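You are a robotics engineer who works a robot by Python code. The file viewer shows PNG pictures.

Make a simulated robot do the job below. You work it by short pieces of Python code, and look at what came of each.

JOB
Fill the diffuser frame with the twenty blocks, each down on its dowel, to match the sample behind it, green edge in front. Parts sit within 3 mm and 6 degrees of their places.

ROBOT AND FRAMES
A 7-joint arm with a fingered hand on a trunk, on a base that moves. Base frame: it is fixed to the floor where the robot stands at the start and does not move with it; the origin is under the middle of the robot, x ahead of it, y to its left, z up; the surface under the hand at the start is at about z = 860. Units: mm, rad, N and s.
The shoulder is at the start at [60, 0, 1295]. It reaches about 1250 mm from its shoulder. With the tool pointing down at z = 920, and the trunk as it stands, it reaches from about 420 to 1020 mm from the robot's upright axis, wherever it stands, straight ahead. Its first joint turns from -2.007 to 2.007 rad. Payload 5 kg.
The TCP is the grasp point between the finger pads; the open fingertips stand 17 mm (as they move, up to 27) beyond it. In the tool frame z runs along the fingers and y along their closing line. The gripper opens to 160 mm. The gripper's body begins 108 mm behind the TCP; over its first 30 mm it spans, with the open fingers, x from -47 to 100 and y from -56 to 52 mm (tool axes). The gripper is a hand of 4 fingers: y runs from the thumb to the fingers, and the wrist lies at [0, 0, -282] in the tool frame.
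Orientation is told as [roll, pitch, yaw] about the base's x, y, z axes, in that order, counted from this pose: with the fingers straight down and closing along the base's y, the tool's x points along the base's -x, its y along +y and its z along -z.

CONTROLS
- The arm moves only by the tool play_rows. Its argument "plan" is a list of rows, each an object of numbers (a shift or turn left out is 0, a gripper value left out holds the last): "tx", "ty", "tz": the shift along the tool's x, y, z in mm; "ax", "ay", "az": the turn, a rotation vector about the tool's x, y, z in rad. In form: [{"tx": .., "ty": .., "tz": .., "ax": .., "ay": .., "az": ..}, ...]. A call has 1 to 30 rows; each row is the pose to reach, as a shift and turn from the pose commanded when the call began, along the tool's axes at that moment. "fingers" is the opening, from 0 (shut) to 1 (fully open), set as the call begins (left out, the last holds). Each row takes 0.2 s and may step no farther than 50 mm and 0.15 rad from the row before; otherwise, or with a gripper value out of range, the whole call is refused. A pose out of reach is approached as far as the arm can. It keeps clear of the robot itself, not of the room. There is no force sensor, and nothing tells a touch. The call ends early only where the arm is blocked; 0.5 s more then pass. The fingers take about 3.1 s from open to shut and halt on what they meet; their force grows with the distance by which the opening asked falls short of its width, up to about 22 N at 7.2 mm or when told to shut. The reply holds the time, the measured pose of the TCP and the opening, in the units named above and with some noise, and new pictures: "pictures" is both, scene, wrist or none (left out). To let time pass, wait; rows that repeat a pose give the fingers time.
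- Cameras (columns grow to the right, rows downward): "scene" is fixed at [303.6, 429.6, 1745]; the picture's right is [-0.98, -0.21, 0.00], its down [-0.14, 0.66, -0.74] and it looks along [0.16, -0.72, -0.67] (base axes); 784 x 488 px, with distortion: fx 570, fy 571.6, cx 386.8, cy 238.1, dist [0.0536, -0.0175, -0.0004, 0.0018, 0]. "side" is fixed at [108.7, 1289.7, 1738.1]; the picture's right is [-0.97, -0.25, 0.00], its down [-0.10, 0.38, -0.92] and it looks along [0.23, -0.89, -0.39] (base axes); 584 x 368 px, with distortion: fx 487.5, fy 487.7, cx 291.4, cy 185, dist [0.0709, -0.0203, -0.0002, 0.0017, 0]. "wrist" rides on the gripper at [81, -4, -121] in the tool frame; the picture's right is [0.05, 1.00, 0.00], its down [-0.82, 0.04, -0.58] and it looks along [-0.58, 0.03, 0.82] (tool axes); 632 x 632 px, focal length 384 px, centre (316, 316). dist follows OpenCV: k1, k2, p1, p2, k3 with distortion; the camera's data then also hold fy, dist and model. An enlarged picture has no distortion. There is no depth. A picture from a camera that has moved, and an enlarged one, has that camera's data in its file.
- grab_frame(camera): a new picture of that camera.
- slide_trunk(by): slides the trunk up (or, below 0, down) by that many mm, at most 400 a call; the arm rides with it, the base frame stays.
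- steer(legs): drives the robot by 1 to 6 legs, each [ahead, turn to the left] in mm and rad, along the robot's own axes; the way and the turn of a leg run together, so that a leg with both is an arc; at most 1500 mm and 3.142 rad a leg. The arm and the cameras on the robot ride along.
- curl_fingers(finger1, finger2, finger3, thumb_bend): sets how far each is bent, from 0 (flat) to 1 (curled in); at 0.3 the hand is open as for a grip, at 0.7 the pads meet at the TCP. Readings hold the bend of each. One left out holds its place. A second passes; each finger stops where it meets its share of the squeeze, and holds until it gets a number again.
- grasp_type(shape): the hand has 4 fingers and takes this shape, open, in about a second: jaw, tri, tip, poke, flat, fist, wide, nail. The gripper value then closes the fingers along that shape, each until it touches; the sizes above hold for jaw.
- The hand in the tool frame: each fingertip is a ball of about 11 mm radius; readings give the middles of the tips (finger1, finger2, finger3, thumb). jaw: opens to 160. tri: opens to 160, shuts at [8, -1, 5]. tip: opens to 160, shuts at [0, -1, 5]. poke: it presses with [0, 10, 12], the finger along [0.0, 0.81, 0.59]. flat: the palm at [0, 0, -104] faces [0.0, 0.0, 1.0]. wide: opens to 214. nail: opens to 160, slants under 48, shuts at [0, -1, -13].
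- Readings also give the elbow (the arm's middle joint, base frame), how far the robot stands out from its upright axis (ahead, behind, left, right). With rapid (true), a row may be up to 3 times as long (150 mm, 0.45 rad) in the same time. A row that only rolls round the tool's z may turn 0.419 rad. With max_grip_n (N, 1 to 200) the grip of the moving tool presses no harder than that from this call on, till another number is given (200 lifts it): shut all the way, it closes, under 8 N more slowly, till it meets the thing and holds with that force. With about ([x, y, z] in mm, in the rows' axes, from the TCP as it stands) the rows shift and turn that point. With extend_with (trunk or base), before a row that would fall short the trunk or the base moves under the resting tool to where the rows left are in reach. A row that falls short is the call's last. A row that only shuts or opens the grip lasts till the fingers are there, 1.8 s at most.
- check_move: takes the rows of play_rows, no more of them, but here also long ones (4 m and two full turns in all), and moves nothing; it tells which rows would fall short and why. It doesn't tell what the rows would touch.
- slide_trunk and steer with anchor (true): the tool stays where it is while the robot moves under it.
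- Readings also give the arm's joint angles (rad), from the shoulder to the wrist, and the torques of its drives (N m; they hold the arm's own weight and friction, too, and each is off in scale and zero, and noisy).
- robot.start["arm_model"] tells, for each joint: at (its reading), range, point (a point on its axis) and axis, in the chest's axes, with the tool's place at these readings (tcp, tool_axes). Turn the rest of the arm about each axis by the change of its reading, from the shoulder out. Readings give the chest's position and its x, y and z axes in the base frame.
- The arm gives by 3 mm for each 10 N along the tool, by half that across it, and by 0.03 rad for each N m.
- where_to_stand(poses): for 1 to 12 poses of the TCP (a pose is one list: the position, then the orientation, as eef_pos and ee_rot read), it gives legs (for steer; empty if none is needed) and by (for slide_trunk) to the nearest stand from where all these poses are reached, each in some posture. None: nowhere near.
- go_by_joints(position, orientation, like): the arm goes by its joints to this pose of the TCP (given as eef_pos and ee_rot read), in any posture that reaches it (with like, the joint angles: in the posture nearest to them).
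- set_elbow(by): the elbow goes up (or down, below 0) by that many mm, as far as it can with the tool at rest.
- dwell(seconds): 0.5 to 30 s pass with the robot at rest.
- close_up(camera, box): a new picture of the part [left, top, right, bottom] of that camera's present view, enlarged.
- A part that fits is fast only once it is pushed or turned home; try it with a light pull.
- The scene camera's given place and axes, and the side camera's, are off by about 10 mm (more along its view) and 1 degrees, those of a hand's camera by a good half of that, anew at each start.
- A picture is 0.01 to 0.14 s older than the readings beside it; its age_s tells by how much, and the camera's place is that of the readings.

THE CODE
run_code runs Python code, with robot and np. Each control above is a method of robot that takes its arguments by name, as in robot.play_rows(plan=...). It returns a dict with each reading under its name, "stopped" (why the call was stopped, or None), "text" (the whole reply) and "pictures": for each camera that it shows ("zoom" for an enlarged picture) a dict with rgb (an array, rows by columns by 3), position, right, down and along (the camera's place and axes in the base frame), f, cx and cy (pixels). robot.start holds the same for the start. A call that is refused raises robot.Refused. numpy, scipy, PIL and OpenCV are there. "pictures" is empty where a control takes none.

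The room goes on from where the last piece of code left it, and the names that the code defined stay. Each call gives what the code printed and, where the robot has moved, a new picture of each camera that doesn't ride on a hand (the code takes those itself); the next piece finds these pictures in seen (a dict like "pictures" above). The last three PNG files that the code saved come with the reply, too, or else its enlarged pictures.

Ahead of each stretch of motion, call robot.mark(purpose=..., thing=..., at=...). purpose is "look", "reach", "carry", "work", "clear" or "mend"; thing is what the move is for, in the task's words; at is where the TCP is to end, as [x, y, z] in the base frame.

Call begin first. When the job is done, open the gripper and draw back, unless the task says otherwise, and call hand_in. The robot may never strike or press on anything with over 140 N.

Request:
begin()

```text
The code runs in /workdir/runs/start0.
t: 0.0
eef_pos: [618.9, 152.5, 1119.6]
ee_rot: [0.001, 0.001, 0.0]
width: 160.2
shape: jaw
bend: [0.3, 0.3, 0.3, 0.3]
fingertips: [[29.6, 89.9, 7.2], [0.5, 89.1, 6.8], [-29.6, 90.3, 7.0], [0.5, -91.6, 4.3]]
joint angles: [-0.091, 0.45, 0.213, 2.005, -0.143, 0.7, -1.178]
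joint torques: [1.69, -42.5, 0.7, -5.53, 0.15, 0.08, -0.57]
elbow: [312.3, 34.9, 1727.7]
trunk travel left (down, up): [-650.0, 340.0]
robot x, y, heading: [-1.8, 1.8, 0.001]
stands out: [687.0, 310.0, 350.0, 350.0]
chest position: [-1.0, 0.7, 1294.5]
chest axes: [[1.0, 0.0, -0.0001], [0.0, 1.0, -0.0001], [0.0001, 0.0001, 1.0]]
at 0 s; pictures: scene, side
```

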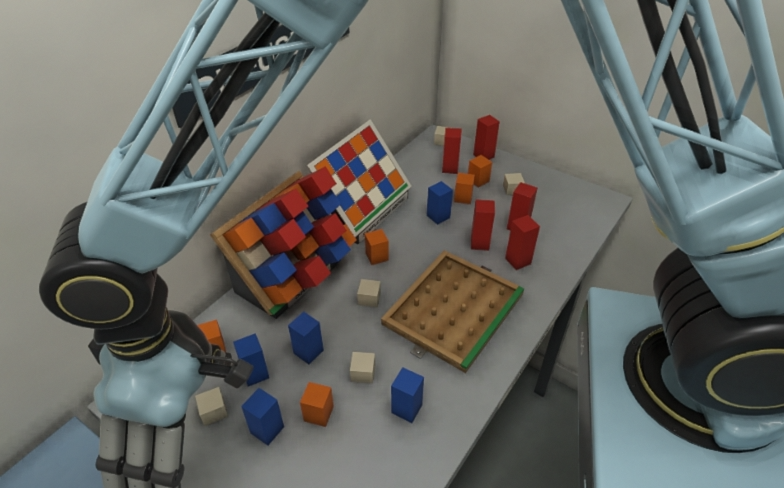

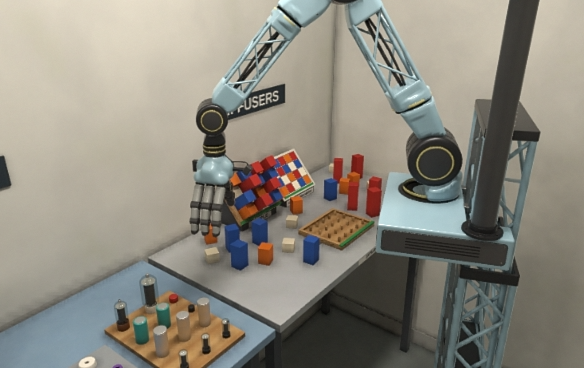

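```python
import pickle, cv2
from PIL import Image
print(robot.start.keys())
print(robot.start['text'])
print(robot.start['arm_model'])
for k,v in robot.start['pictures'].items():
    print(k, {a:b for a,b in v.items() if a!='rgb'}, v['rgb'].shape)
r=robot.close_up(camera='scene', box=[200,110,420,330])
print(r['text']); print({a:b for a,b in r['pictures']['zoom'].items() if a!='rgb'}, r['pictures']['zoom']['rgb'].shape)
r=robot.close_up(camera='scene', box=[370,235,540,385])
r=robot.close_up(camera='scene', box=[400,105,570,275])
```

```text
dict_keys(['stopped', 'text', 't', 'eef_pos', 'ee_rot', 'width', 'shape', 'bend', 'fingertips', 'joint angles', 'joint torques', 'elbow', 'trunk travel left (down, up)', 'robot x, y, heading', 'stands out', 'chest position', 'chest axes', 'pictures', 'arm_model'])
t: 0.0
eef_pos: [618.9, 152.5, 1119.6]
ee_rot: [0.001, 0.001, 0.0]
width: 160.2
shape: jaw
bend: [0.3, 0.3, 0.3, 0.3]
fingertips: [[29.6, 89.9, 7.2], [0.5, 89.1, 6.8], [-29.6, 90.3, 7.0], [0.5, -91.6, 4.3]]
joint angles: [-0.091, 0.45, 0.213, 2.005, -0.143, 0.7, -1.178]
joint torques: [1.69, -42.5, 0.7, -5.53, 0.15, 0.08, -0.57]
elbow: [312.3, 34.9, 1727.7]
trunk travel left (down, up): [-650.0, 340.0]
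robot x, y, heading: [-1.8, 1.8, 0.001]
stands out: [687.0, 310.0, 350.0, 350.0]
chest position: [-1.0, 0.7, 1294.5]
chest axes: [[1.0, 0.0, -0.0001], [0.0, 1.0, -0.0001], [0.0001, 0.0001, 1.0]]
{'at': [-0.09076, 0.44995, 0.21241, 2.00626, -0.14329, 0.69918, -1.17845], 'range': [[-1.95477, 1.95477], [-0.31416, 2.70526], [-2.56563, 2.56563], [0.03491, 2.56563], [-2.86234, 2.86234], [-2.00713, 2.00713], [-3.00197, 3.00197]], 'point': [[59.9, -0.1, -99.9], [59.9, -0.2, 0.1], [124.8, 5.7, 134.9], [313.2, 32.0, 431.2], [433.5, 75.1, 345.9], [619.8, 152.2, 106.1], [619.9, 152.2, 36.1]], 'axis': [[0.0001, 0.0001, -1.0], [-0.0906, 0.9959, 0.0001], [0.4331, 0.0393, 0.9005], [-0.2775, 0.9563, 0.0918], [0.5948, 0.2461, -0.7653], [-0.3824, 0.924, -0.0001], [0.0001, -0.0001, -1.0]], 'slides': [False, False, False, False, False, False, False], 'tcp': [619.9, 152.1, -175.6], 'tool_axes': [[-1.0, 0.0, -0.0001], [0.0, 1.0, -0.0001], [0.0001, -0.0001, -1.0]]}
scene {'position': array([ 303.6,  429.6, 1745. ]), 'right': array([-0.9772, -0.2125,  0.    ]), 'down': array([-0.1431,  0.658 , -0.7393]), 'along': array([ 0.1571, -0.7224, -0.6734]), 'f': 570.0, 'cx': 386.8, 'cy': 238.1, 'fy': 571.6, 'dist': array([ 0.0536, -0.0175, -0.0004,  0.0018,  0.    ]), 'model': 'radial', 'age_s': 0.125} (488, 784, 3)
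wrist {'position': array([ 539. ,  148.2, 1240.3]), 'right': array([-5.160e-02,  9.987e-01,  2.000e-04]), 'down': array([0.8162, 0.0421, 0.5762]), 'along': array([ 0.5755,  0.0299, -0.8173]), 'f': 383.7, 'cx': 316.0, 'cy': 316.0, 'age_s': 0.101} (632, 632, 3)
side {'position': array([ 108.7, 1289.7, 1738.1]), 'right': array([-0.9673, -0.2538,  0.    ]), 'down': array([-0.0993,  0.3786, -0.9202]), 'along': array([ 0.2335, -0.8901, -0.3914]), 'f': 487.5, 'cx': 291.4, 'cy': 185.0, 'fy': 487.7, 'dist': array([ 0.0709, -0.0203, -0.0002,  0.0017,  0.    ]), 'model': 'radial', 'age_s': 0.124} (368, 584, 3)
2.23 times; it has an f, cx and cy of its own
{'position': array([ 303.6,  429.6, 1745. ]), 'right': array([-0.9772, -0.2125,  0.    ]), 'down': array([-0.1431,  0.658 , -0.7393]), 'along': array([ 0.1571, -0.7224, -0.6734]), 'f': 1272.0, 'cx': 562.6, 'cy': 284.1, 'age_s': 0.125} (488, 784, 3)
at 0 s; pictures: 002_zoom.png, 003_zoom.png, 004_zoom.png
```

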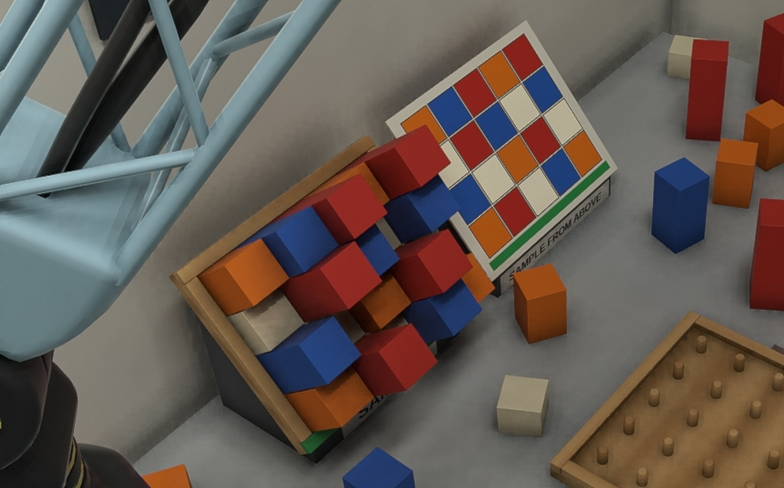

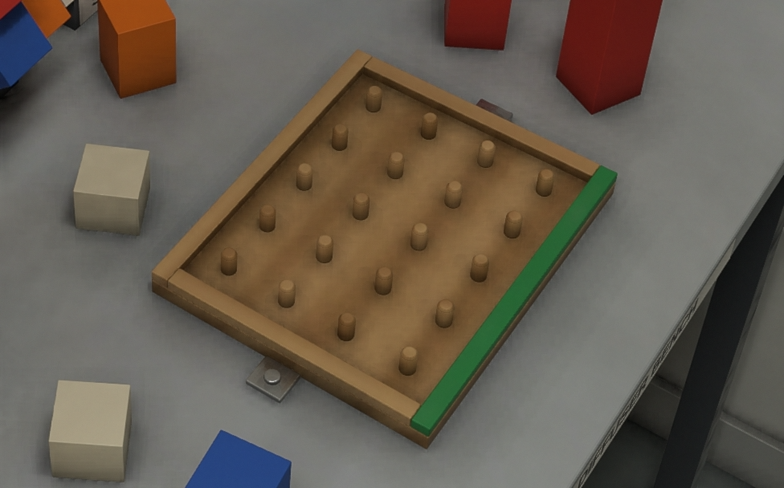

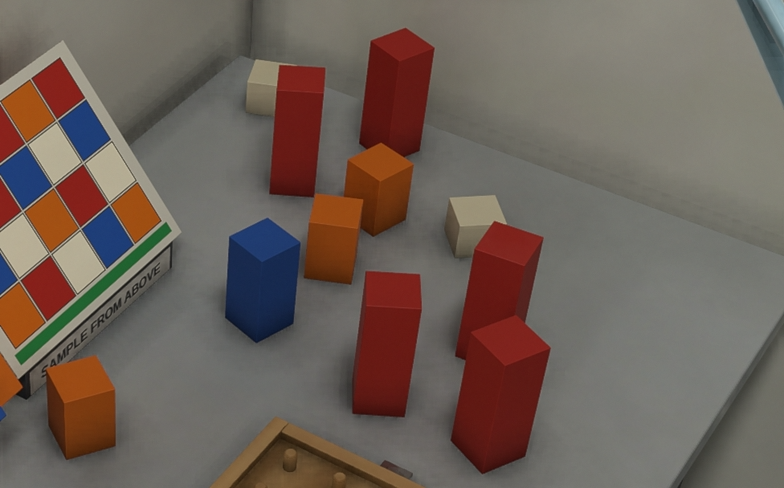

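```python
import os
print(os.listdir('.'))
def save(img,name): Image.fromarray(np.ascontiguousarray(img)).save(name)
r=robot.close_up(camera='scene', box=[295,115,425,245]); save(r['pictures']['zoom']['rgb'],'a.png')
r=robot.close_up(camera='scene', box=[170,280,450,455]); save(r['pictures']['zoom']['rgb'],'b.png')
r=robot.grab_frame(camera='wrist'); W0=r['pictures']['wrist']; save(W0['rgb'],'c.png')
print({a:b for a,b in W0.items() if a!='rgb'})
```

```text
['now.json', '.link', '.new', '.mark', '.shown', 'printed.txt', 'pics']
{'position': array([ 539. ,  148.2, 1240.3]), 'right': array([-5.160e-02,  9.987e-01,  2.000e-04]), 'down': array([0.8162, 0.0421, 0.5762]), 'along': array([ 0.5755,  0.0299, -0.8173]), 'f': 383.7, 'cx': 316.0, 'cy': 316.0, 'age_s': 0.101}
at 0 s; pictures: a.png, b.png, c.png
```

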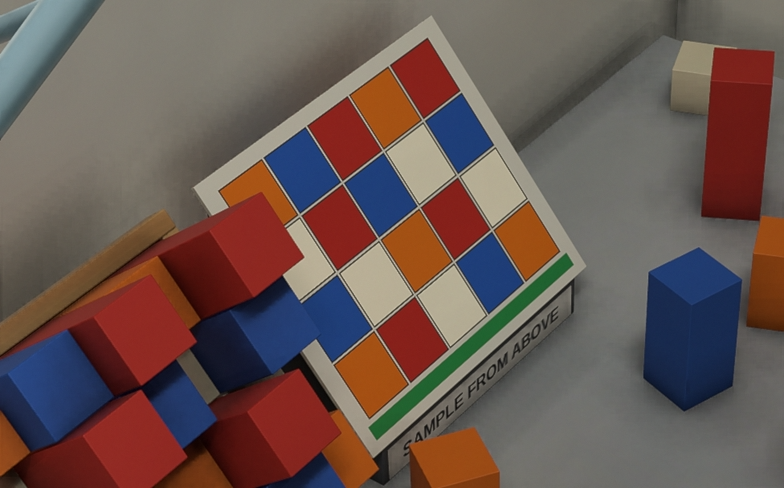

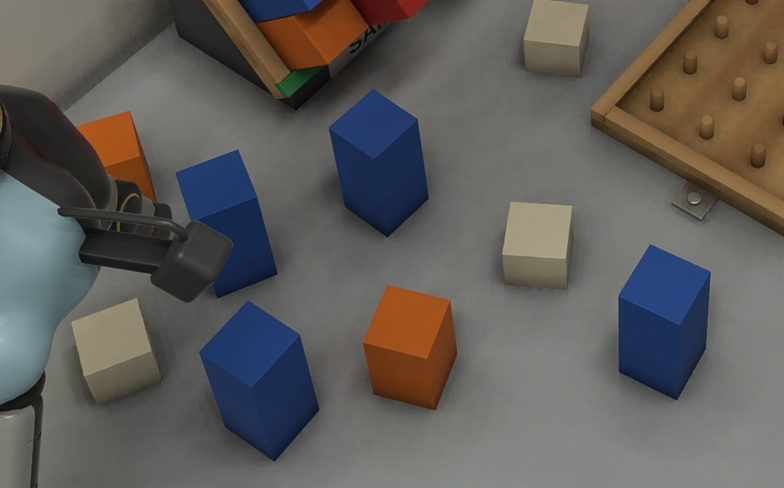

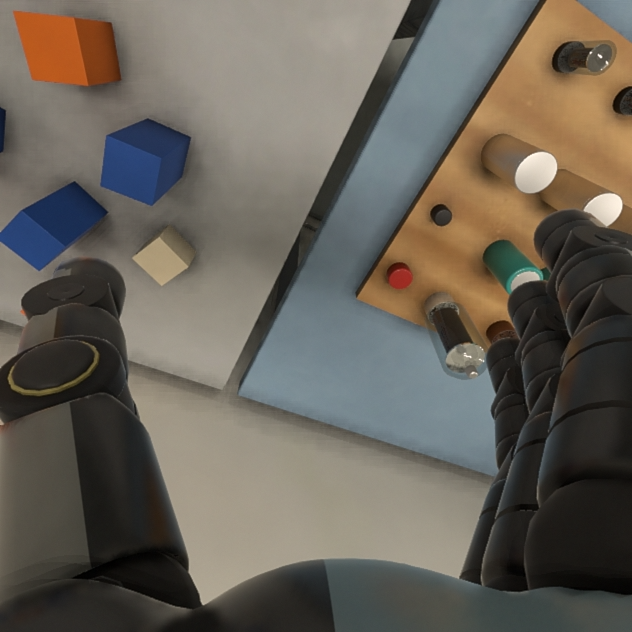

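```python
from scipy.spatial.transform import Rotation as Rot
from scipy.optimize import least_squares
def camR(c): return np.array([c['right'],c['down'],c['along']],float)
def proj(c,P):
    P=np.atleast_2d(np.array(P,float)); q=(P-c['position'])@camR(c).T
    x=q[:,0]/q[:,2]; y=q[:,1]/q[:,2]
    if 'dist' in c and c['dist'] is not None:
        k1,k2,p1,p2,k3=c['dist']; r2=x*x+y*y; s=1+k1*r2+k2*r2*r2+k3*r2**3
        x,y=x*s+2*p1*x*y+p2*(r2+2*x*x), y*s+p1*(r2+2*y*y)+2*p2*x*y
    return np.c_[c['f']*x+c['cx'], c.get('fy',c['f'])*y+c['cy']]
def ray(c,uv):
    uv=np.atleast_2d(np.array(uv,float))
    if 'dist' in c and c['dist'] is not None:
        K=np.array([[c['f'],0,c['cx']],[0,c.get('fy',c['f']),c['cy']],[0,0,1]])
        n=cv2.undistortPoints(uv.reshape(-1,1,2),K,np.array(c['dist'])).reshape(-1,2)
    else: n=(uv-[c['cx'],c['cy']])/c['f']
    d=np.c_[n,np.ones(len(n))]@camR(c)
    return d/np.linalg.norm(d,axis=1,keepdims=True)
def onz(c,uv,z):
    d=ray(c,uv); t=(z-c['position'][2])/d[:,2]; return c['position']+d*t[:,None]
S0=robot.start['pictures']['scene']; D0=robot.start['pictures']['side']
def topview(c,z,x0,x1,y0,y1,s=1.0):
    xs=np.arange(x1,x0,-1/s); ys=np.arange(y1,y0,-1/s)
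    X,Y=np.meshgrid(xs,ys,indexing='ij')
    uv=proj(c,np.c_[X.ravel(),Y.ravel(),np.full(X.size,z)]).astype(np.float32)
    im=cv2.remap(c['rgb'],uv[:,0].reshape(X.shape),uv[:,1].reshape(X.shape),cv2.INTER_CUBIC)
    for x in range(int(np.ceil(x0/100)*100),x1,100):
        r_=int((x1-x)*s); cv2.line(im,(0,r_),(im.shape[1],r_),(255,255,0),1); cv2.putText(im,str(x),(2,r_-2),0,0.4,(255,255,0))
    for y in range(int(np.ceil(y0/100)*100),y1,100):
        c_=int((y1-y)*s); cv2.line(im,(c_,0),(c_,im.shape[0]),(255,255,0),1); cv2.putText(im,str(y),(c_+2,12),0,0.4,(255,255,0))
    return im
save(topview(S0,860,0,1000,-1300,200,0.8),'a.png')
r=robot.close_up(camera='side', box=[190,135,390,280]); save(r['pictures']['zoom']['rgb'],'b.png')
```

```text
at 0 s; pictures: a.png, b.png
```

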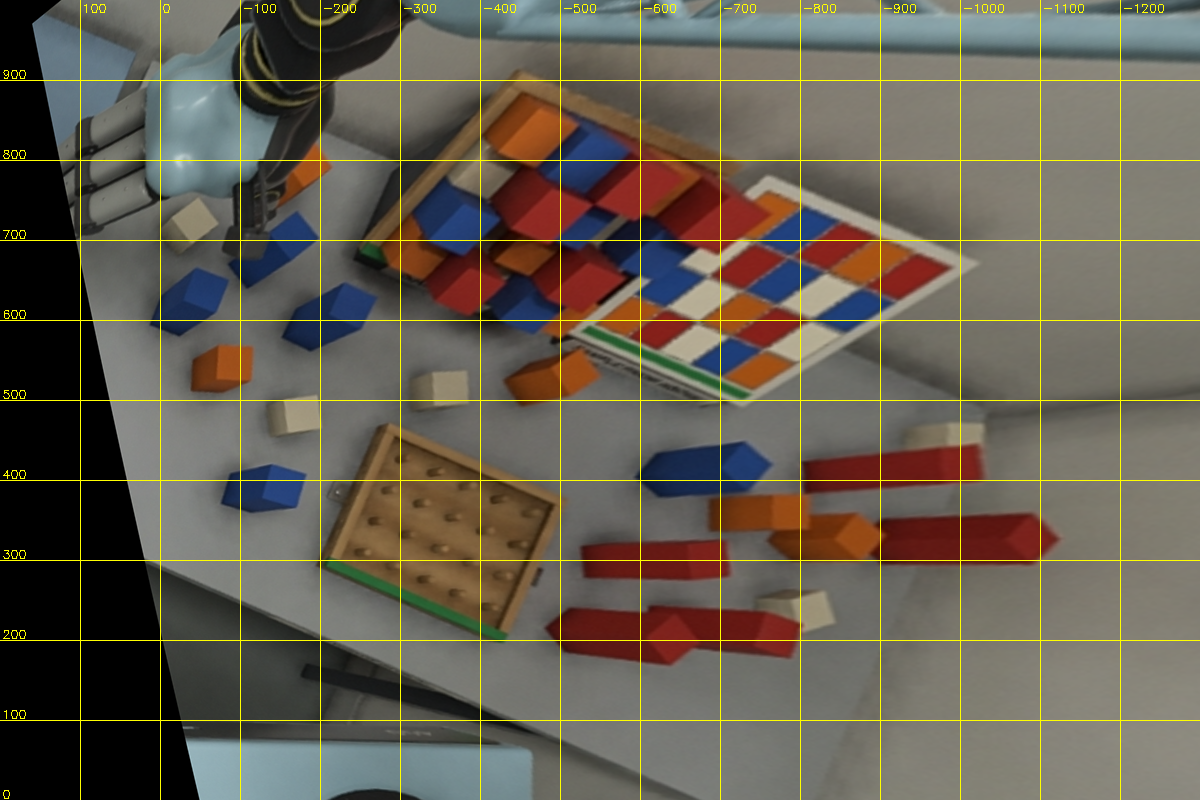

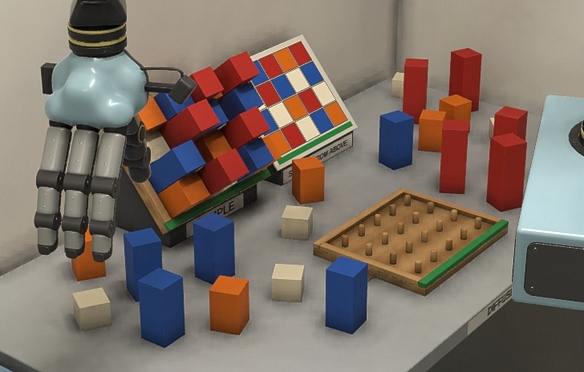

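```python
def mosaic(camera, box, k=5.0):
    base=robot.grab_frame(camera=camera)['pictures'][camera]
    H,W=base['rgb'].shape[:2]
    tw,th=W/k,H/k
    f=base['f']*k
    x0,y0,x1,y1=box
    cam=dict(position=base['position'],right=base['right'],down=base['down'],along=base['along'],f=f,cx=(base['cx']-x0)*k,cy=(base['cy']-y0)*k)
    OW,OH=int((x1-x0)*k),int((y1-y0)*k)
    acc=np.zeros((OH,OW,3)); wt=np.zeros((OH,OW))
    nx=int(np.ceil((x1-x0-tw)/(tw*0.8)))+1; ny=int(np.ceil((y1-y0-th)/(th*0.8)))+1
    for yy in np.linspace(y0,max(y0,y1-th),ny):
        for xx in np.linspace(x0,max(x0,x1-tw),nx):
            z=robot.close_up(camera=camera,box=[float(xx),float(yy),float(min(W,xx+tw)),float(min(H,yy+th))])['pictures']['zoom']
            s=f/z['f']
            M=np.array([[s,0,cam['cx']-s*z['cx']],[0,s,cam['cy']-s*z['cy']]])
            w=np.outer(np.hanning(H+2)[1:-1],np.hanning(W+2)[1:-1])+1e-6
            a=cv2.warpAffine(z['rgb'].astype(np.float32),M,(OW,OH),flags=cv2.INTER_LINEAR,borderMode=cv2.BORDER_REPLICATE)
            ww=cv2.warpAffine(w,M,(OW,OH))
            acc+=a*ww[...,None]; wt+=ww
    cam['rgb']=np.clip(acc/np.maximum(wt,1e-9)[...,None],0,255).astype(np.uint8)
    return cam
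MS=mosaic('scene',[170,100,650,470],5)
MD=mosaic('side',[140,140,400,340],6)
pickle.dump((MS,MD,W0,S0,D0),open('m0.pkl','wb'))
print(MS['rgb'].shape,MD['rgb'].shape)
save(MS['rgb'][850:1850,0:1400],'a.png'); save(MS['rgb'][0:1000,900:2000],'b.png'); save(MD['rgb'],'c.png')
```

```text
(1850, 2400, 3) (1200, 1560, 3)
at 0 s; pictures: a.png, b.png, c.png
```

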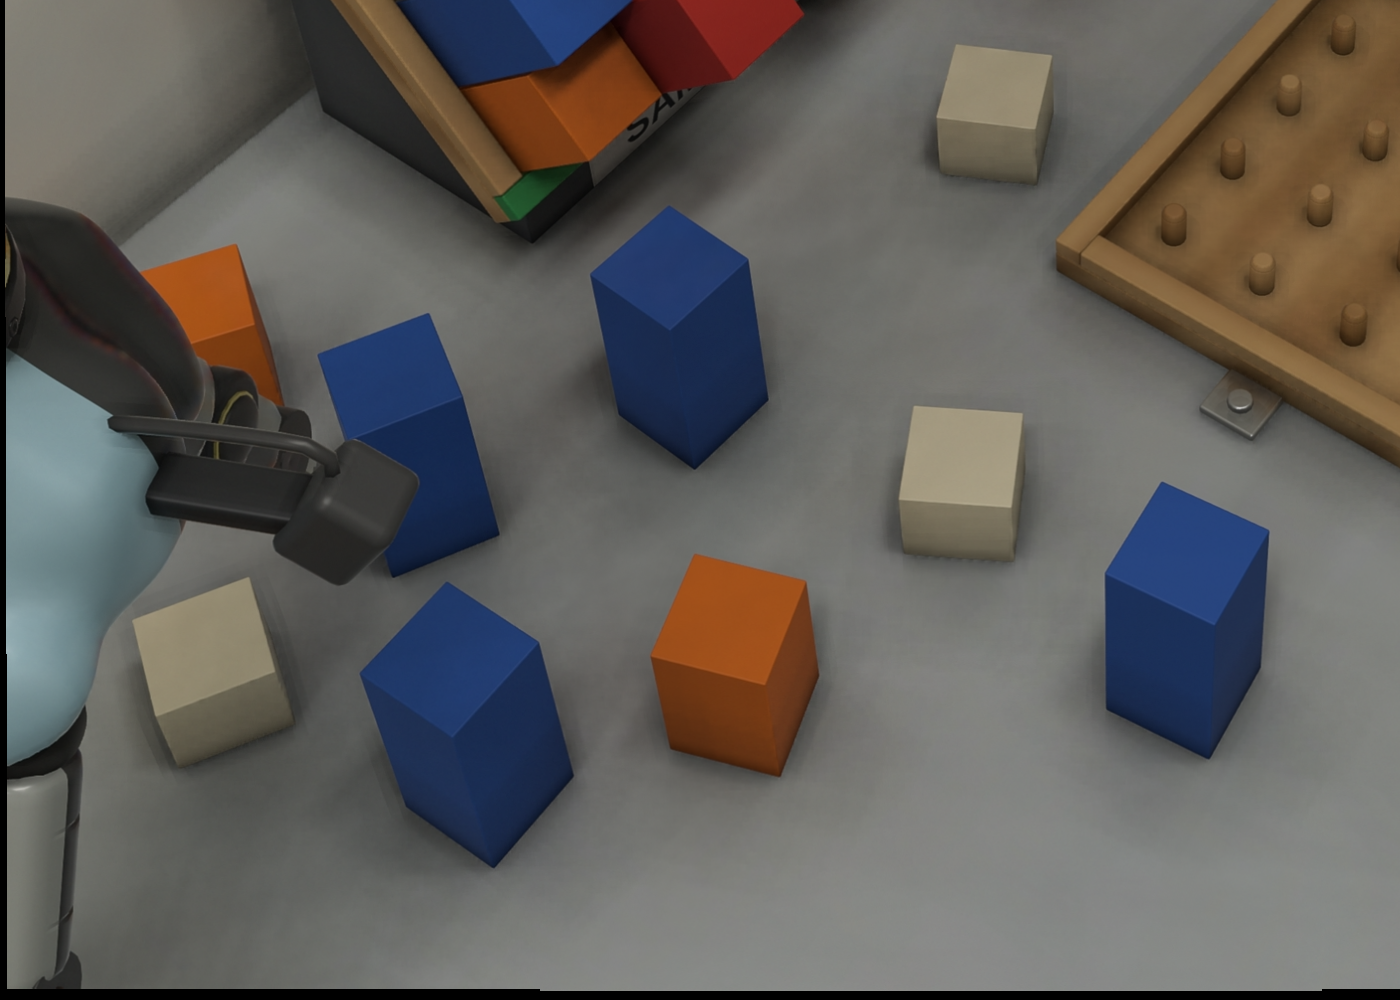

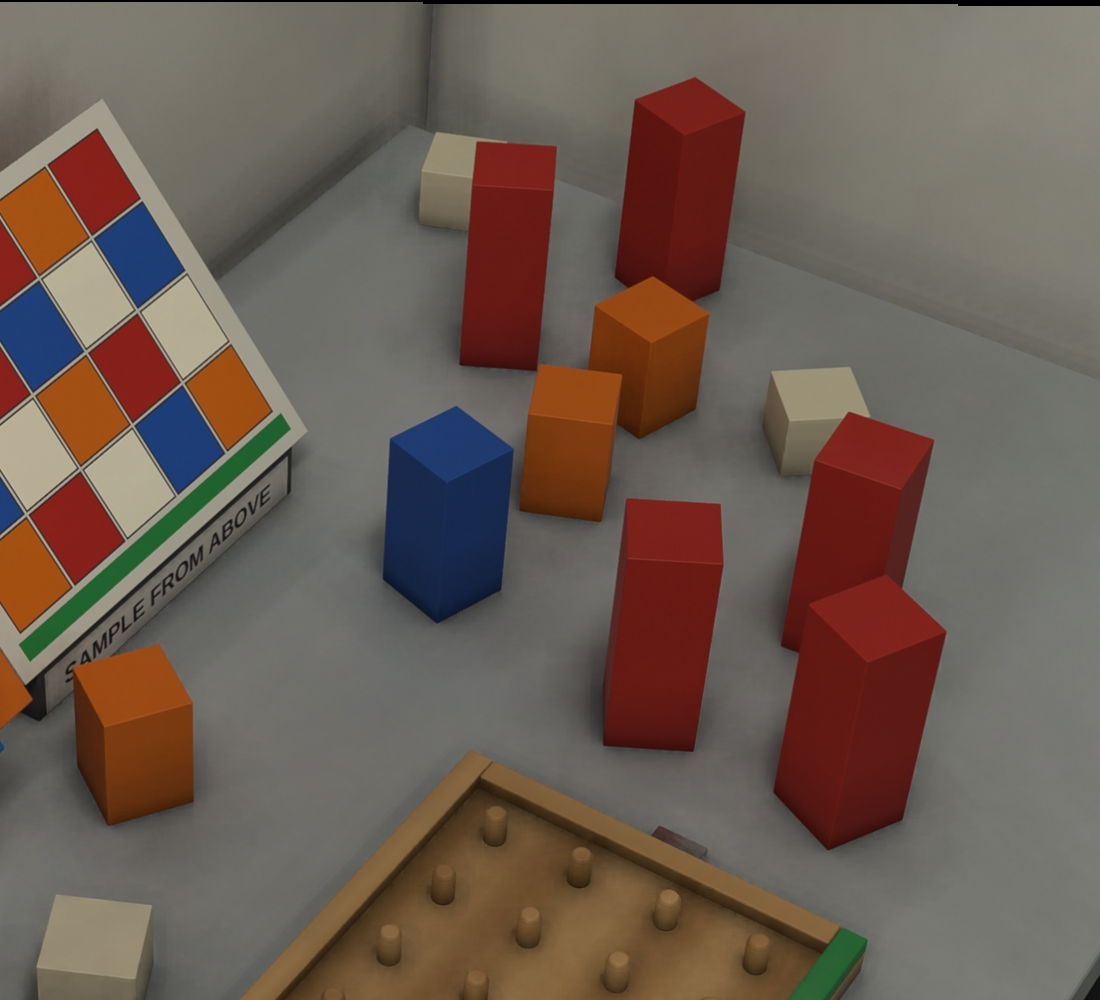

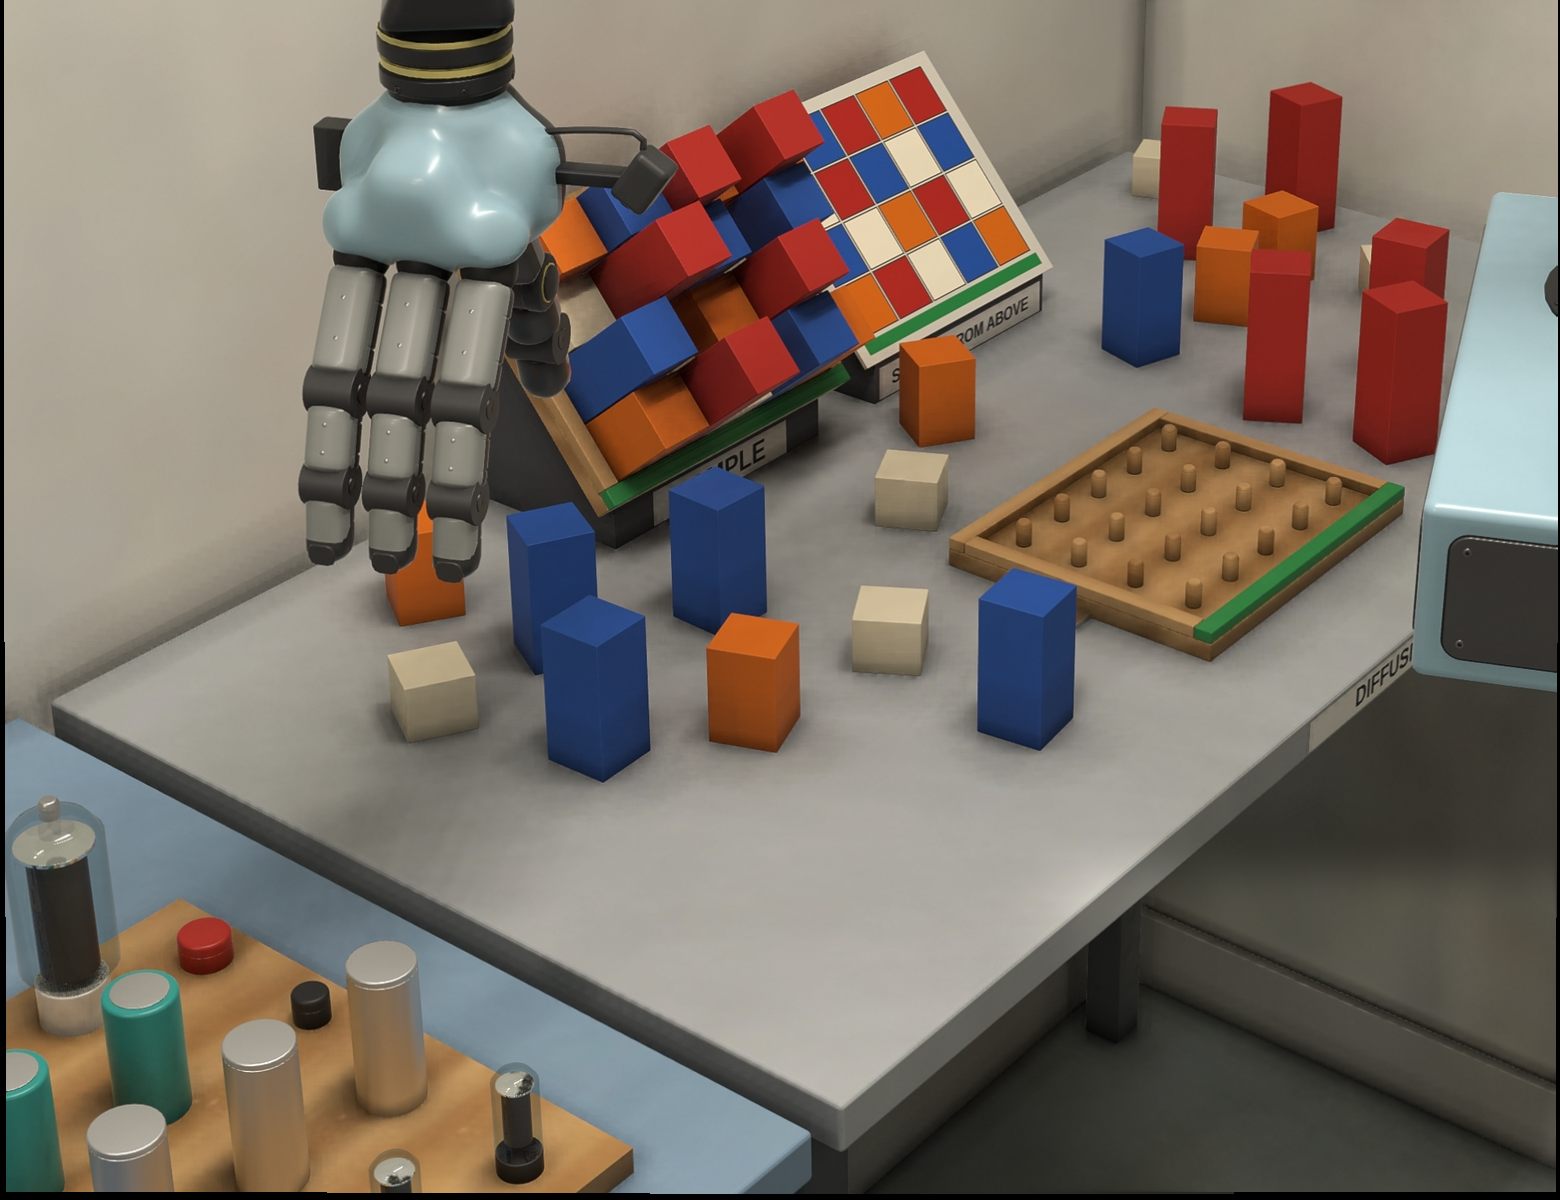

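```python
A=np.array([0,850]);Bo=np.array([900,0])
tops={
'W1':(A,[(133,620),(249,578),(275,670),(157,714)]),
'B1':(A,[(447,583),(539,642),(453,737),(361,674)]),
'B2':(A,[(319,354),(429,314),(462,396),(350,438)]),
'B3':(A,[(669,206),(748,260),(670,329),(591,274)]),
'B4':(A,[(1162,482),(1269,531),(1214,623),(1106,573)]),
'O1':(A,[(695,555),(806,581),(765,684),(652,657)]),
'O2':(A,[(130,275),(237,244),(255,323),(146,356)]),
'W2':(A,[(913,406),(1023,413),(1011,506),(899,500)]),
'W3':(A,[(955,45),(1052,55),(1035,128),(937,118)]),
'O3':(Bo,[(73,666),(160,646),(192,703),(105,726)]),
'B5':(Bo,[(456,406),(513,447),(448,481),(390,439)]),
'O4':(Bo,[(539,365),(622,374),(614,424),(529,415)]),
'O5':(Bo,[(653,276),(709,313),(651,342),(595,306)]),
'W4':(Bo,[(771,371),(850,367),(868,415),(784,419)]),
'W5':(Bo,[(436,132),(508,141),(495,180),(421,171)]),
'R1':(Bo,[(476,142),(556,146),(553,189),(472,184)]),
'R2':(Bo,[(695,77),(745,112),(685,135),(635,100)]),
'R3':(Bo,[(626,499),(720,504),(722,564),(626,558)]),
'R4':(Bo,[(849,412),(933,440),(901,488),(815,460)]),
'R5':(Bo,[(887,575),(945,631),(868,661),(809,604)]),
}
def tri(obs):
    M=np.zeros((3,3));b=np.zeros(3)
    for c,uv in obs:
        d=ray(c,uv)[0]; P=np.eye(3)-np.outer(d,d); M+=P; b+=P@c['position']
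    X=np.linalg.solve(M,b)
    return X.round(1),[ (proj(c,X)[0]-uv).round(1) for c,uv in obs]
print(tri([(MS,A+(494,867)),(MD,(603,781))]))
print(tri([(MS,A+(453,737)),(MD,(600,644))]))
print(tri([(MS,A+(1210,758)),(MD,(1040,749))]))
print(tri([(MS,Bo+(829,849)),(MD,(1388,463))]))
print(tri([(MS,Bo+(437,622)),(MD,(1138,366))]))
print(tri([(MS,A+(494,867)),(W0,(190,137))]))
print(tri([(MS,A+(780,776)),(MD,(776,752))]))
def hgt(c,bot,top,z=860):
    p=onz(c,bot,z)[0]
    f=lambda h:(proj(c,p+[0,0,h[0]])[0]-top)
    r=least_squares(f,[50]); return r.x[0].round(1),r.fun.round(1)
print(hgt(MS,A+(494,867),A+(453,737)),hgt(MS,A+(780,776),A+(765,684)),hgt(MS,A+(1014,560),A+(1011,506)),hgt(MS,Bo+(829,849),Bo+(868,661)))
```

```text
(array([606.1,  12.2, 853.2]), [array([-31.,  -2.]), array([18.5,  3.2])])
(array([604.2,  15.2, 941.3]), [array([-29.3,  -2.5]), array([16.6,  3.3])])
(array([379.6, -71.4, 861.6]), [array([-31.1,   2.1]), array([19.3, -1. ])])
(array([ 228.2, -459.5,  871.9]), [array([-30.7,   8.1]), array([19.6, -6. ])])
(array([ 416.2, -582.3,  863.1]), [array([-30.2,   5. ]), array([20.1, -3.3])])
(array([595.7,  36.6, 889.3]), [array([-45.1,  18.6]), array([-12.9, -16. ])])
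(array([522.2, -38.2, 855.4]), [array([-31.1,  -0.6]), array([19. ,  1.6])])
(np.float64(82.2), array([ 4.1, -1.2])) (np.float64(58.0), array([ 2.2, -0.3])) (np.float64(33.6), array([ 1.4, -0. ])) (np.float64(109.3), array([1.8, 0.4]))
at 0 s; pictures: none, as the robot has not moved
```

```python
z=robot.close_up(camera='wrist',box=[0,0,316,316])['pictures']['zoom']; WZ0=z
print({a:b for a,b in z.items() if a!='rgb'})
im=z['rgb'].copy()
for p in [A+(494,867),A+(573,776),A+(406,806),A+(780,776),A+(671,748),A+(819,676),A+(179,767),A+(293,722)]:
    u=proj(z,onz(MS,p,860))[0]; cv2.circle(im,tuple(int(v) for v in u),3,(0,255,0),-1)
save(im,'a.png')
save(MS['rgb'][700:1400,1000:1850],'b.png')
```

```text
{'position': array([ 539. ,  148.2, 1240.3]), 'right': array([-5.160e-02,  9.987e-01,  2.000e-04]), 'down': array([0.8162, 0.0421, 0.5762]), 'along': array([ 0.5755,  0.0299, -0.8173]), 'f': 767.4, 'cx': 632.0, 'cy': 632.0, 'age_s': 0.101}
at 0 s; pictures: a.png, b.png
```

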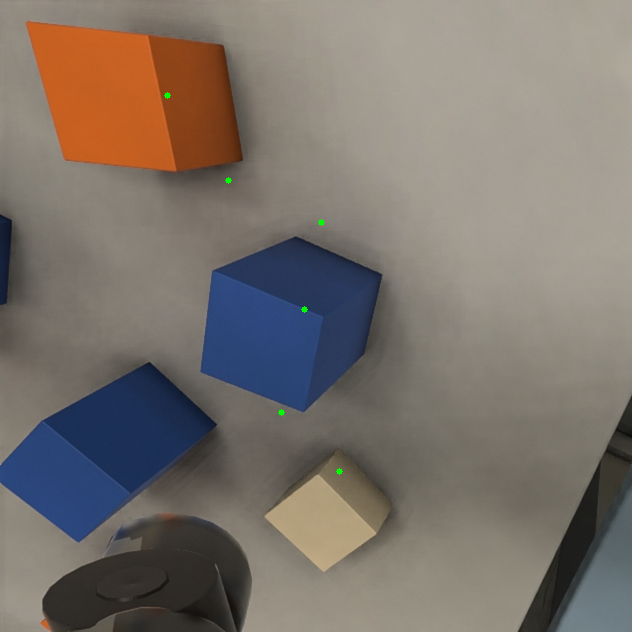

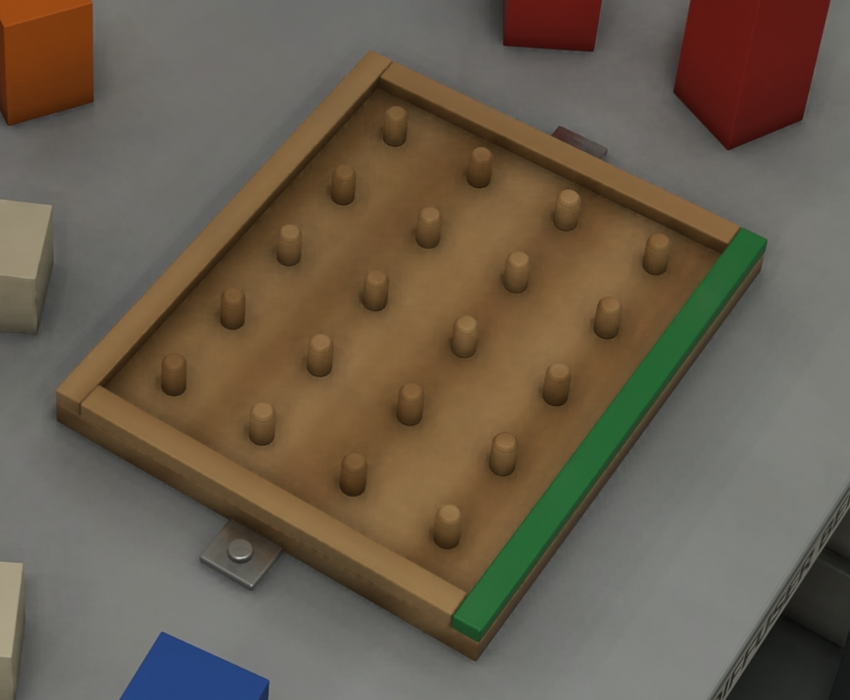

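```python
lib='''
import numpy as np, cv2
from scipy.spatial.transform import Rotation as Rot
from scipy.optimize import least_squares
from scipy.ndimage import map_coordinates, gaussian_filter
'''
exec(lib)
def corr(c,p):
    # p: dpos (camera axes, mm), drot (camera axes, rad)
    R=camR(c); R2=(R.T@Rot.from_rotvec(p[3:6]).as_matrix()).T
    d=dict(c); d['position']=c['position']+R.T@p[:3]; d['right'],d['down'],d['along']=R2
    return d
def ortho(c):
    R=camR(c); U,_,Vt=np.linalg.svd(R); R=U@Vt; c['right'],c['down'],c['along']=R; return c
for c in (MS,MD,WZ0,W0): ortho(c)
SG=np.array([[1,1],[-1,1],[-1,-1],[1,-1]])
def corners(x,y,a,w,z0,h):
    R=np.array([[np.cos(a),-np.sin(a)],[np.sin(a),np.cos(a)]]); q=SG*w/2@R.T+[x,y]
    return np.r_[np.c_[q,np.full(4,z0)],np.c_[q,np.full(4,z0+h)]]
H0={'W':34,'O':58,'B':82,'R':108}
blk={}
for n,(o,pts) in tops.items():
    P=onz(MS,np.array(pts)+o,860+H0[n[0]])[:,:2]; c=P.mean(0)
    e=np.roll(P,-1,0)-P; a=np.angle(np.mean(np.exp(4j*np.arctan2(e[:,1],e[:,0]))))/4
    blk[n]=np.array([c[0],c[1],a]); print(n,c.round(1),np.degrees(a).round(1),np.linalg.norm(e,axis=1).round(1))
# correspondences: (scene uv, level, block) -> other cam uv
cs=[('B1',0,A+(494,867),{'side':(603,781),'wrist':(381,274)}),
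('B1',1,A+(453,737),{'side':(600,644),'wrist':(322,317)}),
('B1',0,A+(573,776),{'side':(650,749),'wrist':(295,237)}),
('B1',0,A+(406,806),{'side':(548,759),'wrist':(364,354)}),
('B1',1,A+(447,583),{'side':(590,595),'wrist':(201,372)}),
('O1',0,A+(780,776),{'side':(776,752),'wrist':(223,45)}),
('O1',1,A+(765,684),{'side':(775,660),'wrist':(149,35)}),
('O1',1,A+(806,581),{'side':(799,622),'wrist':(27,22)}),
('O1',1,A+(695,555),{'side':(734,613),'wrist':(64,160)}),
('O1',0,A+(671,748),{'side':(709,741),'wrist':(242,160)}),
('W1',1,A+(133,620),{'side':(388,653),'wrist':(324,571)}),
('W1',1,A+(249,578),{'side':(458,642),'wrist':(265,517)}),
('B2',0,A+(499,534),{'wrist':(150,362)}),
('B2',1,A+(462,396),{'wrist':(44,422),'side':(595,531)}),
('B4',0,A+(1210,758),{'side':(1040,749)}),
('B4',1,A+(1162,482),{'side':(1016,569)}),
('R5',0,Bo+(829,849),{'side':(1388,463)}),
('R5',1,Bo+(887,575),{'side':(1411,280)}),
('B5',0,Bo+(437,622),{'side':(1138,366)}),
('R2',1,Bo+(695,77),{'side':(1311,83)}),
('O3',0,Bo+(109,824),{'side':(921,445)}),
]
bots={'W1':(A,[(179,767),(293,722)]),'B1':(A,[(494,867),(573,776),(406,806)]),'B3':(A,[(695,468),(767,399),(619,414)]),'B4':(A,[(1210,758),(1106,709),(1261,667)]),'O1':(A,[(780,776),(671,748),(819,676)]),'W2':(A,[(903,553),(1014,560)]),'W3':(A,[(940,174),(1036,184)]),'O3':(Bo,[(109,824),(193,801)]),'B5':(Bo,[(437,622),(383,579),(501,590)]),'O4':(Bo,[(520,510),(601,521)]),'R1':(Bo,[(460,364),(538,370)]),'R3':(Bo,[(603,745),(694,751)]),'R5':(Bo,[(829,849),(774,793),(903,819)])}
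def cidx(n,lv,uv):
    C=corners(*blk[n],42,860,H0[n[0]]); d=np.linalg.norm(proj(MS,C[4*lv:4*lv+4])-uv,axis=1); return 4*lv+d.argmin()
obs=[]
for n,(o,pts) in tops.items():
    for p in pts: obs.append(('scene',n,cidx(n,1,o+p),o+p))
for n,(o,pts) in bots.items():
    for p in pts: obs.append(('scene',n,cidx(n,0,o+p),o+p))
for n,lv,uv,d in cs:
    for k,v in d.items(): obs.append((k,n,cidx(n,lv,uv),np.array(v)))
names=list(blk)
C0={'scene':MS,'side':MD,'wrist':WZ0}
def unpack(x):
    return dict(scene=x[0:6],side=x[6:12],wrist=x[12:18]),x[18],x[19],dict(zip('WOBR',x[20:24])),{n:x[24+3*i:27+3*i] for i,n in enumerate(names)}
def res(x):
    cp,zt,w,H,b=unpack(x); cams={k:corr(C0[k],cp[k]) for k in C0}
    r=[(proj(cams[k],corners(*b[n],w,zt,H[n[0]])[i])[0]-uv) for k,n,i,uv in obs]
    sg=np.array([8,8,12,.012,.012,.012])
    return np.r_[np.ravel(r),cp['scene']/sg,cp['side']/sg,cp['wrist']/(sg*.55),(zt-860)/5]
x0=np.r_[np.zeros(18),860,42,34,58,82,108,np.ravel([blk[n] for n in names])]
s=least_squares(res,x0,loss='soft_l1',x_scale='jac')
cp,zt,w,H,b=unpack(s.x)
np.set_printoptions(suppress=True,precision=3,linewidth=160)
print(cp,zt,w,H); print({n:(v[:2].round(1),np.degrees(v[2]).round(1)) for n,v in b.items()})
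rr=s.fun[:2*len(obs)].reshape(-1,2); print(np.sqrt((rr**2).mean()),[(o[:3],r.round(1)) for o,r in zip(obs,rr) if abs(r).max()>2.5])
print(np.sqrt(np.diag(np.linalg.inv(s.jac.T@s.jac)))[:30])
```

```text
W1 [707.4 -24.9] 37.1 [39.6 39.4 39.3 39.4]
B1 [605.9 -11.5] -21.2 [39.6 40.1 39.5 39.8]
B2 [ 667.7 -111.6] 38.6 [39.5 39.5 39.4 39.5]
B3 [ 588.2 -178. ] -26.2 [40.2 39.7 39.6 40.1]
B4 [ 384.  -100.2] -16.4 [39.9 39.7 39.3 40.1]
O1 [530.  -58.3] -2.6 [39.6 40.1 39.1 40.2]
O2 [ 762.7 -144.6] 34.3 [39.1 39.7 38.9 39.9]
W2 [ 475.5 -154.1] 7.9 [40.2 40.1 39.7 40.7]
W3 [ 506.1 -331.3] 4.0 [40.3 40.5 39.7 40.7]
O3 [ 519.  -456.4] 32.8 [40.  39.5 39.7 41. ]
B5 [ 406.1 -624.3] -39.6 [39.7 40.6 40.  41.2]
O4 [ 355.7 -707.3] 1.2 [40.7 41.5 40.8 41.8]
O5 [ 326.4 -787.5] -39.8 [40.9 40.9 39.7 42.2]
W4 [ 238.8 -767.3] 15.4 [40.7 40.4 42.3 40.3]
W5 [ 443. -950.] -1.7 [41.  41.9 41.3 42.4]
R1 [ 405.2 -826.6] 5.6 [40.9 40.9 40.6 40.1]
R2 [ 322.9 -903.5] 45.0 [41.4 41.  40.9 41.8]
R3 [ 300.3 -548.7] 6.3 [40.8 41.1 40.6 40.6]
R4 [ 217.7 -625.4] -18.6 [39.9 40.4 39.9 41.3]
R5 [ 212.3 -509.5] 39.4 [40.1 39.9 40.3 40.7]
{'scene': array([-4.458,  0.062,  1.754, -0.015, -0.019, -0.004]), 'side': array([-0.247,  3.222, -0.323, -0.003, -0.001, -0.001]), 'wrist': array([-0.436, -0.015, -6.325,  0.003, -0.001,  0.002])} 859.1277935170407 39.261627952341435 {'W': np.float64(33.84611938378765), 'O': np.float64(58.74884771059396), 'B': np.float64(83.72007321570283), 'R': np.float64(109.02637904567946)}
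{'W1': (array([722.9,  -1.9]), np.float64(37.7)), 'B1': (array([620.5,  10.3]), np.float64(-20.5)), 'B2': (array([682.6, -87. ]), np.float64(39.2)), 'B3': (array([ 604.5, -152.9]), np.float64(-25.3)), 'B4': (array([401.4, -79.3]), np.float64(-15.6)), 'O1': (array([546. , -36.8]), np.float64(-2.4)), 'O2': (array([ 778.1, -118.6]), np.float64(34.8)), 'W2': (array([ 493.6, -131.7]), np.float64(8.6)), 'W3': (array([ 526.2, -304.2]), np.float64(4.5)), 'O3': (array([ 539.8, -424.8]), np.float64(33.9)), 'B5': (array([ 430.7, -585.6]), np.float64(-39.5)), 'O4': (array([ 383.2, -667.1]), np.float64(1.2)), 'O5': (array([ 355.5, -743.9]), np.float64(-39.4)), 'W4': (array([ 269.7, -726.9]), np.float64(15.9)), 'W5': (array([ 472. , -899.6]), np.float64(-1.3)), 'R1': (array([ 432.4, -779.1]), np.float64(6.1)), 'R2': (array([ 353.6, -852.2]), np.float64(45.7)), 'R3': (array([ 325.9, -514.9]), np.float64(7.0)), 'R4': (array([ 246.6, -588.9]), np.float64(-17.9)), 'R5': (array([ 239.2, -478. ]), np.float64(40.7))}
0.7091688152199765 [(('scene', 'W4', np.int64(4)), array([ 2.8, -0.2])), (('side', 'B1', np.int64(5)), array([-2.7,  2.4]))]
[4.444 4.272 5.713 0.002 0.004 0.003 5.921 4.55  9.781 0.002 0.004 0.003 3.967 3.729 4.668 0.003 0.004 0.005 4.387 0.304 0.413 0.516 0.662 0.859 5.272 4.696
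 0.007 5.009 4.521 0.006]
at 0 s; pictures: none, as the robot has not moved
```

```python
SC=corr(MS,cp['scene']); SD=corr(MD,cp['side'])
o=np.array([1000,700])
dt=np.array([[(447,512),(503,440),(557,371),(608,304),(657,241)],[(353,460),(410,391),(464,324),(516,259),(567,197)],[(262,410),(319,342),(375,278),(428,215),(480,155)],[(173,362),(232,296),(289,232),(343,172),(395,114)]])+o
print(tri([(SC,dt[0,0]),(SD,(1194,583))]),tri([(SC,dt[3,0]),(SD,(1024,522))]),tri([(SC,dt[0,4]),(SD,(1334,482))]))
print(hgt(SC,o+(57,418),o+(57,393),zt),hgt(SC,o+(477,659),o+(476,629),zt))
P=onz(SC,dt.reshape(-1,2),zt+28).reshape(4,5,3); print(P[...,:2].round(1))
print(np.linalg.norm(np.diff(P,axis=1),axis=2),np.linalg.norm(np.diff(P,axis=0),axis=2))
print(onz(SC,np.array([(57,393),(371,52),(767,241),(476,629)])+o,zt+18))
save(cv2.resize(MS['rgb'][1080:1380,1280:1620],None,fx=3,fy=3,interpolation=cv2.INTER_CUBIC),'a.png')
save(cv2.resize(MD['rgb'][390:680,930:1430],None,fx=2.5,fy=2.5,interpolation=cv2.INTER_CUBIC),'b.png')
# table corners, walls
print('table',onz(SD,[(52,701),(843,1110),(1128,152),(1412,632)],zt), onz(SC,[Bo+(410,126),Bo+(1099,378)],zt))
```

```text
(array([ 331.3, -217.4,  883.5]), [array([ 0.7, -0.1]), array([-0.4,  0. ])]) (array([ 444.4, -263.2,  885.1]), [array([ 0.2, -0. ]), array([-0.1,  0. ])]) (array([ 267.6, -369. ,  883.1]), [array([ 0.4, -0.1]), array([-0.3,  0.1])])
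(np.float64(15.4), array([-0.7,  0. ])) (np.float64(18.4), array([5.3, 0.8]))
[[[ 331.5 -214.6]
  [ 315.6 -252.1]
  [ 299.5 -289.7]
  [ 283.8 -327.7]
  [ 267.9 -365.2]]

 [[ 368.9 -230.4]
  [ 353.  -267.6]
  [ 337.4 -305.2]
  [ 321.8 -343.2]
  [ 305.6 -381.2]]

 [[ 406.4 -246.1]
  [ 391.  -283.8]
  [ 374.9 -321. ]
  [ 359.3 -359. ]
  [ 343.1 -396.9]]

 [[ 444.1 -261.5]
  [ 428.4 -299.3]
  [ 412.5 -337.6]
  [ 396.7 -375. ]
  [ 380.9 -412.7]]]
[[40.747 40.904 41.177 40.66 ]
 [40.429 40.705 41.149 41.287]
 [40.691 40.524 41.116 41.196]
 [40.951 41.409 40.618 40.849]] [[40.665 40.537 40.938 41.011 40.962]
 [40.612 41.253 40.705 40.719 40.683]
 [40.79  40.497 41.047 40.704 40.949]]
[[ 486.263 -244.669  877.128]
 [ 397.611 -457.47   877.128]
 [ 224.081 -384.236  877.128]
 [ 314.549 -173.418  877.128]]
table [[ 938.743   38.392  859.128]
 [ 410.075  261.894  859.128]
 [ 514.184 -972.438  859.128]
 [ 203.33  -235.523  859.128]] [[ 514.341 -976.658  859.128]
 [ 129.604 -816.253  859.128]]
at 0 s; pictures: a.png, b.png
```

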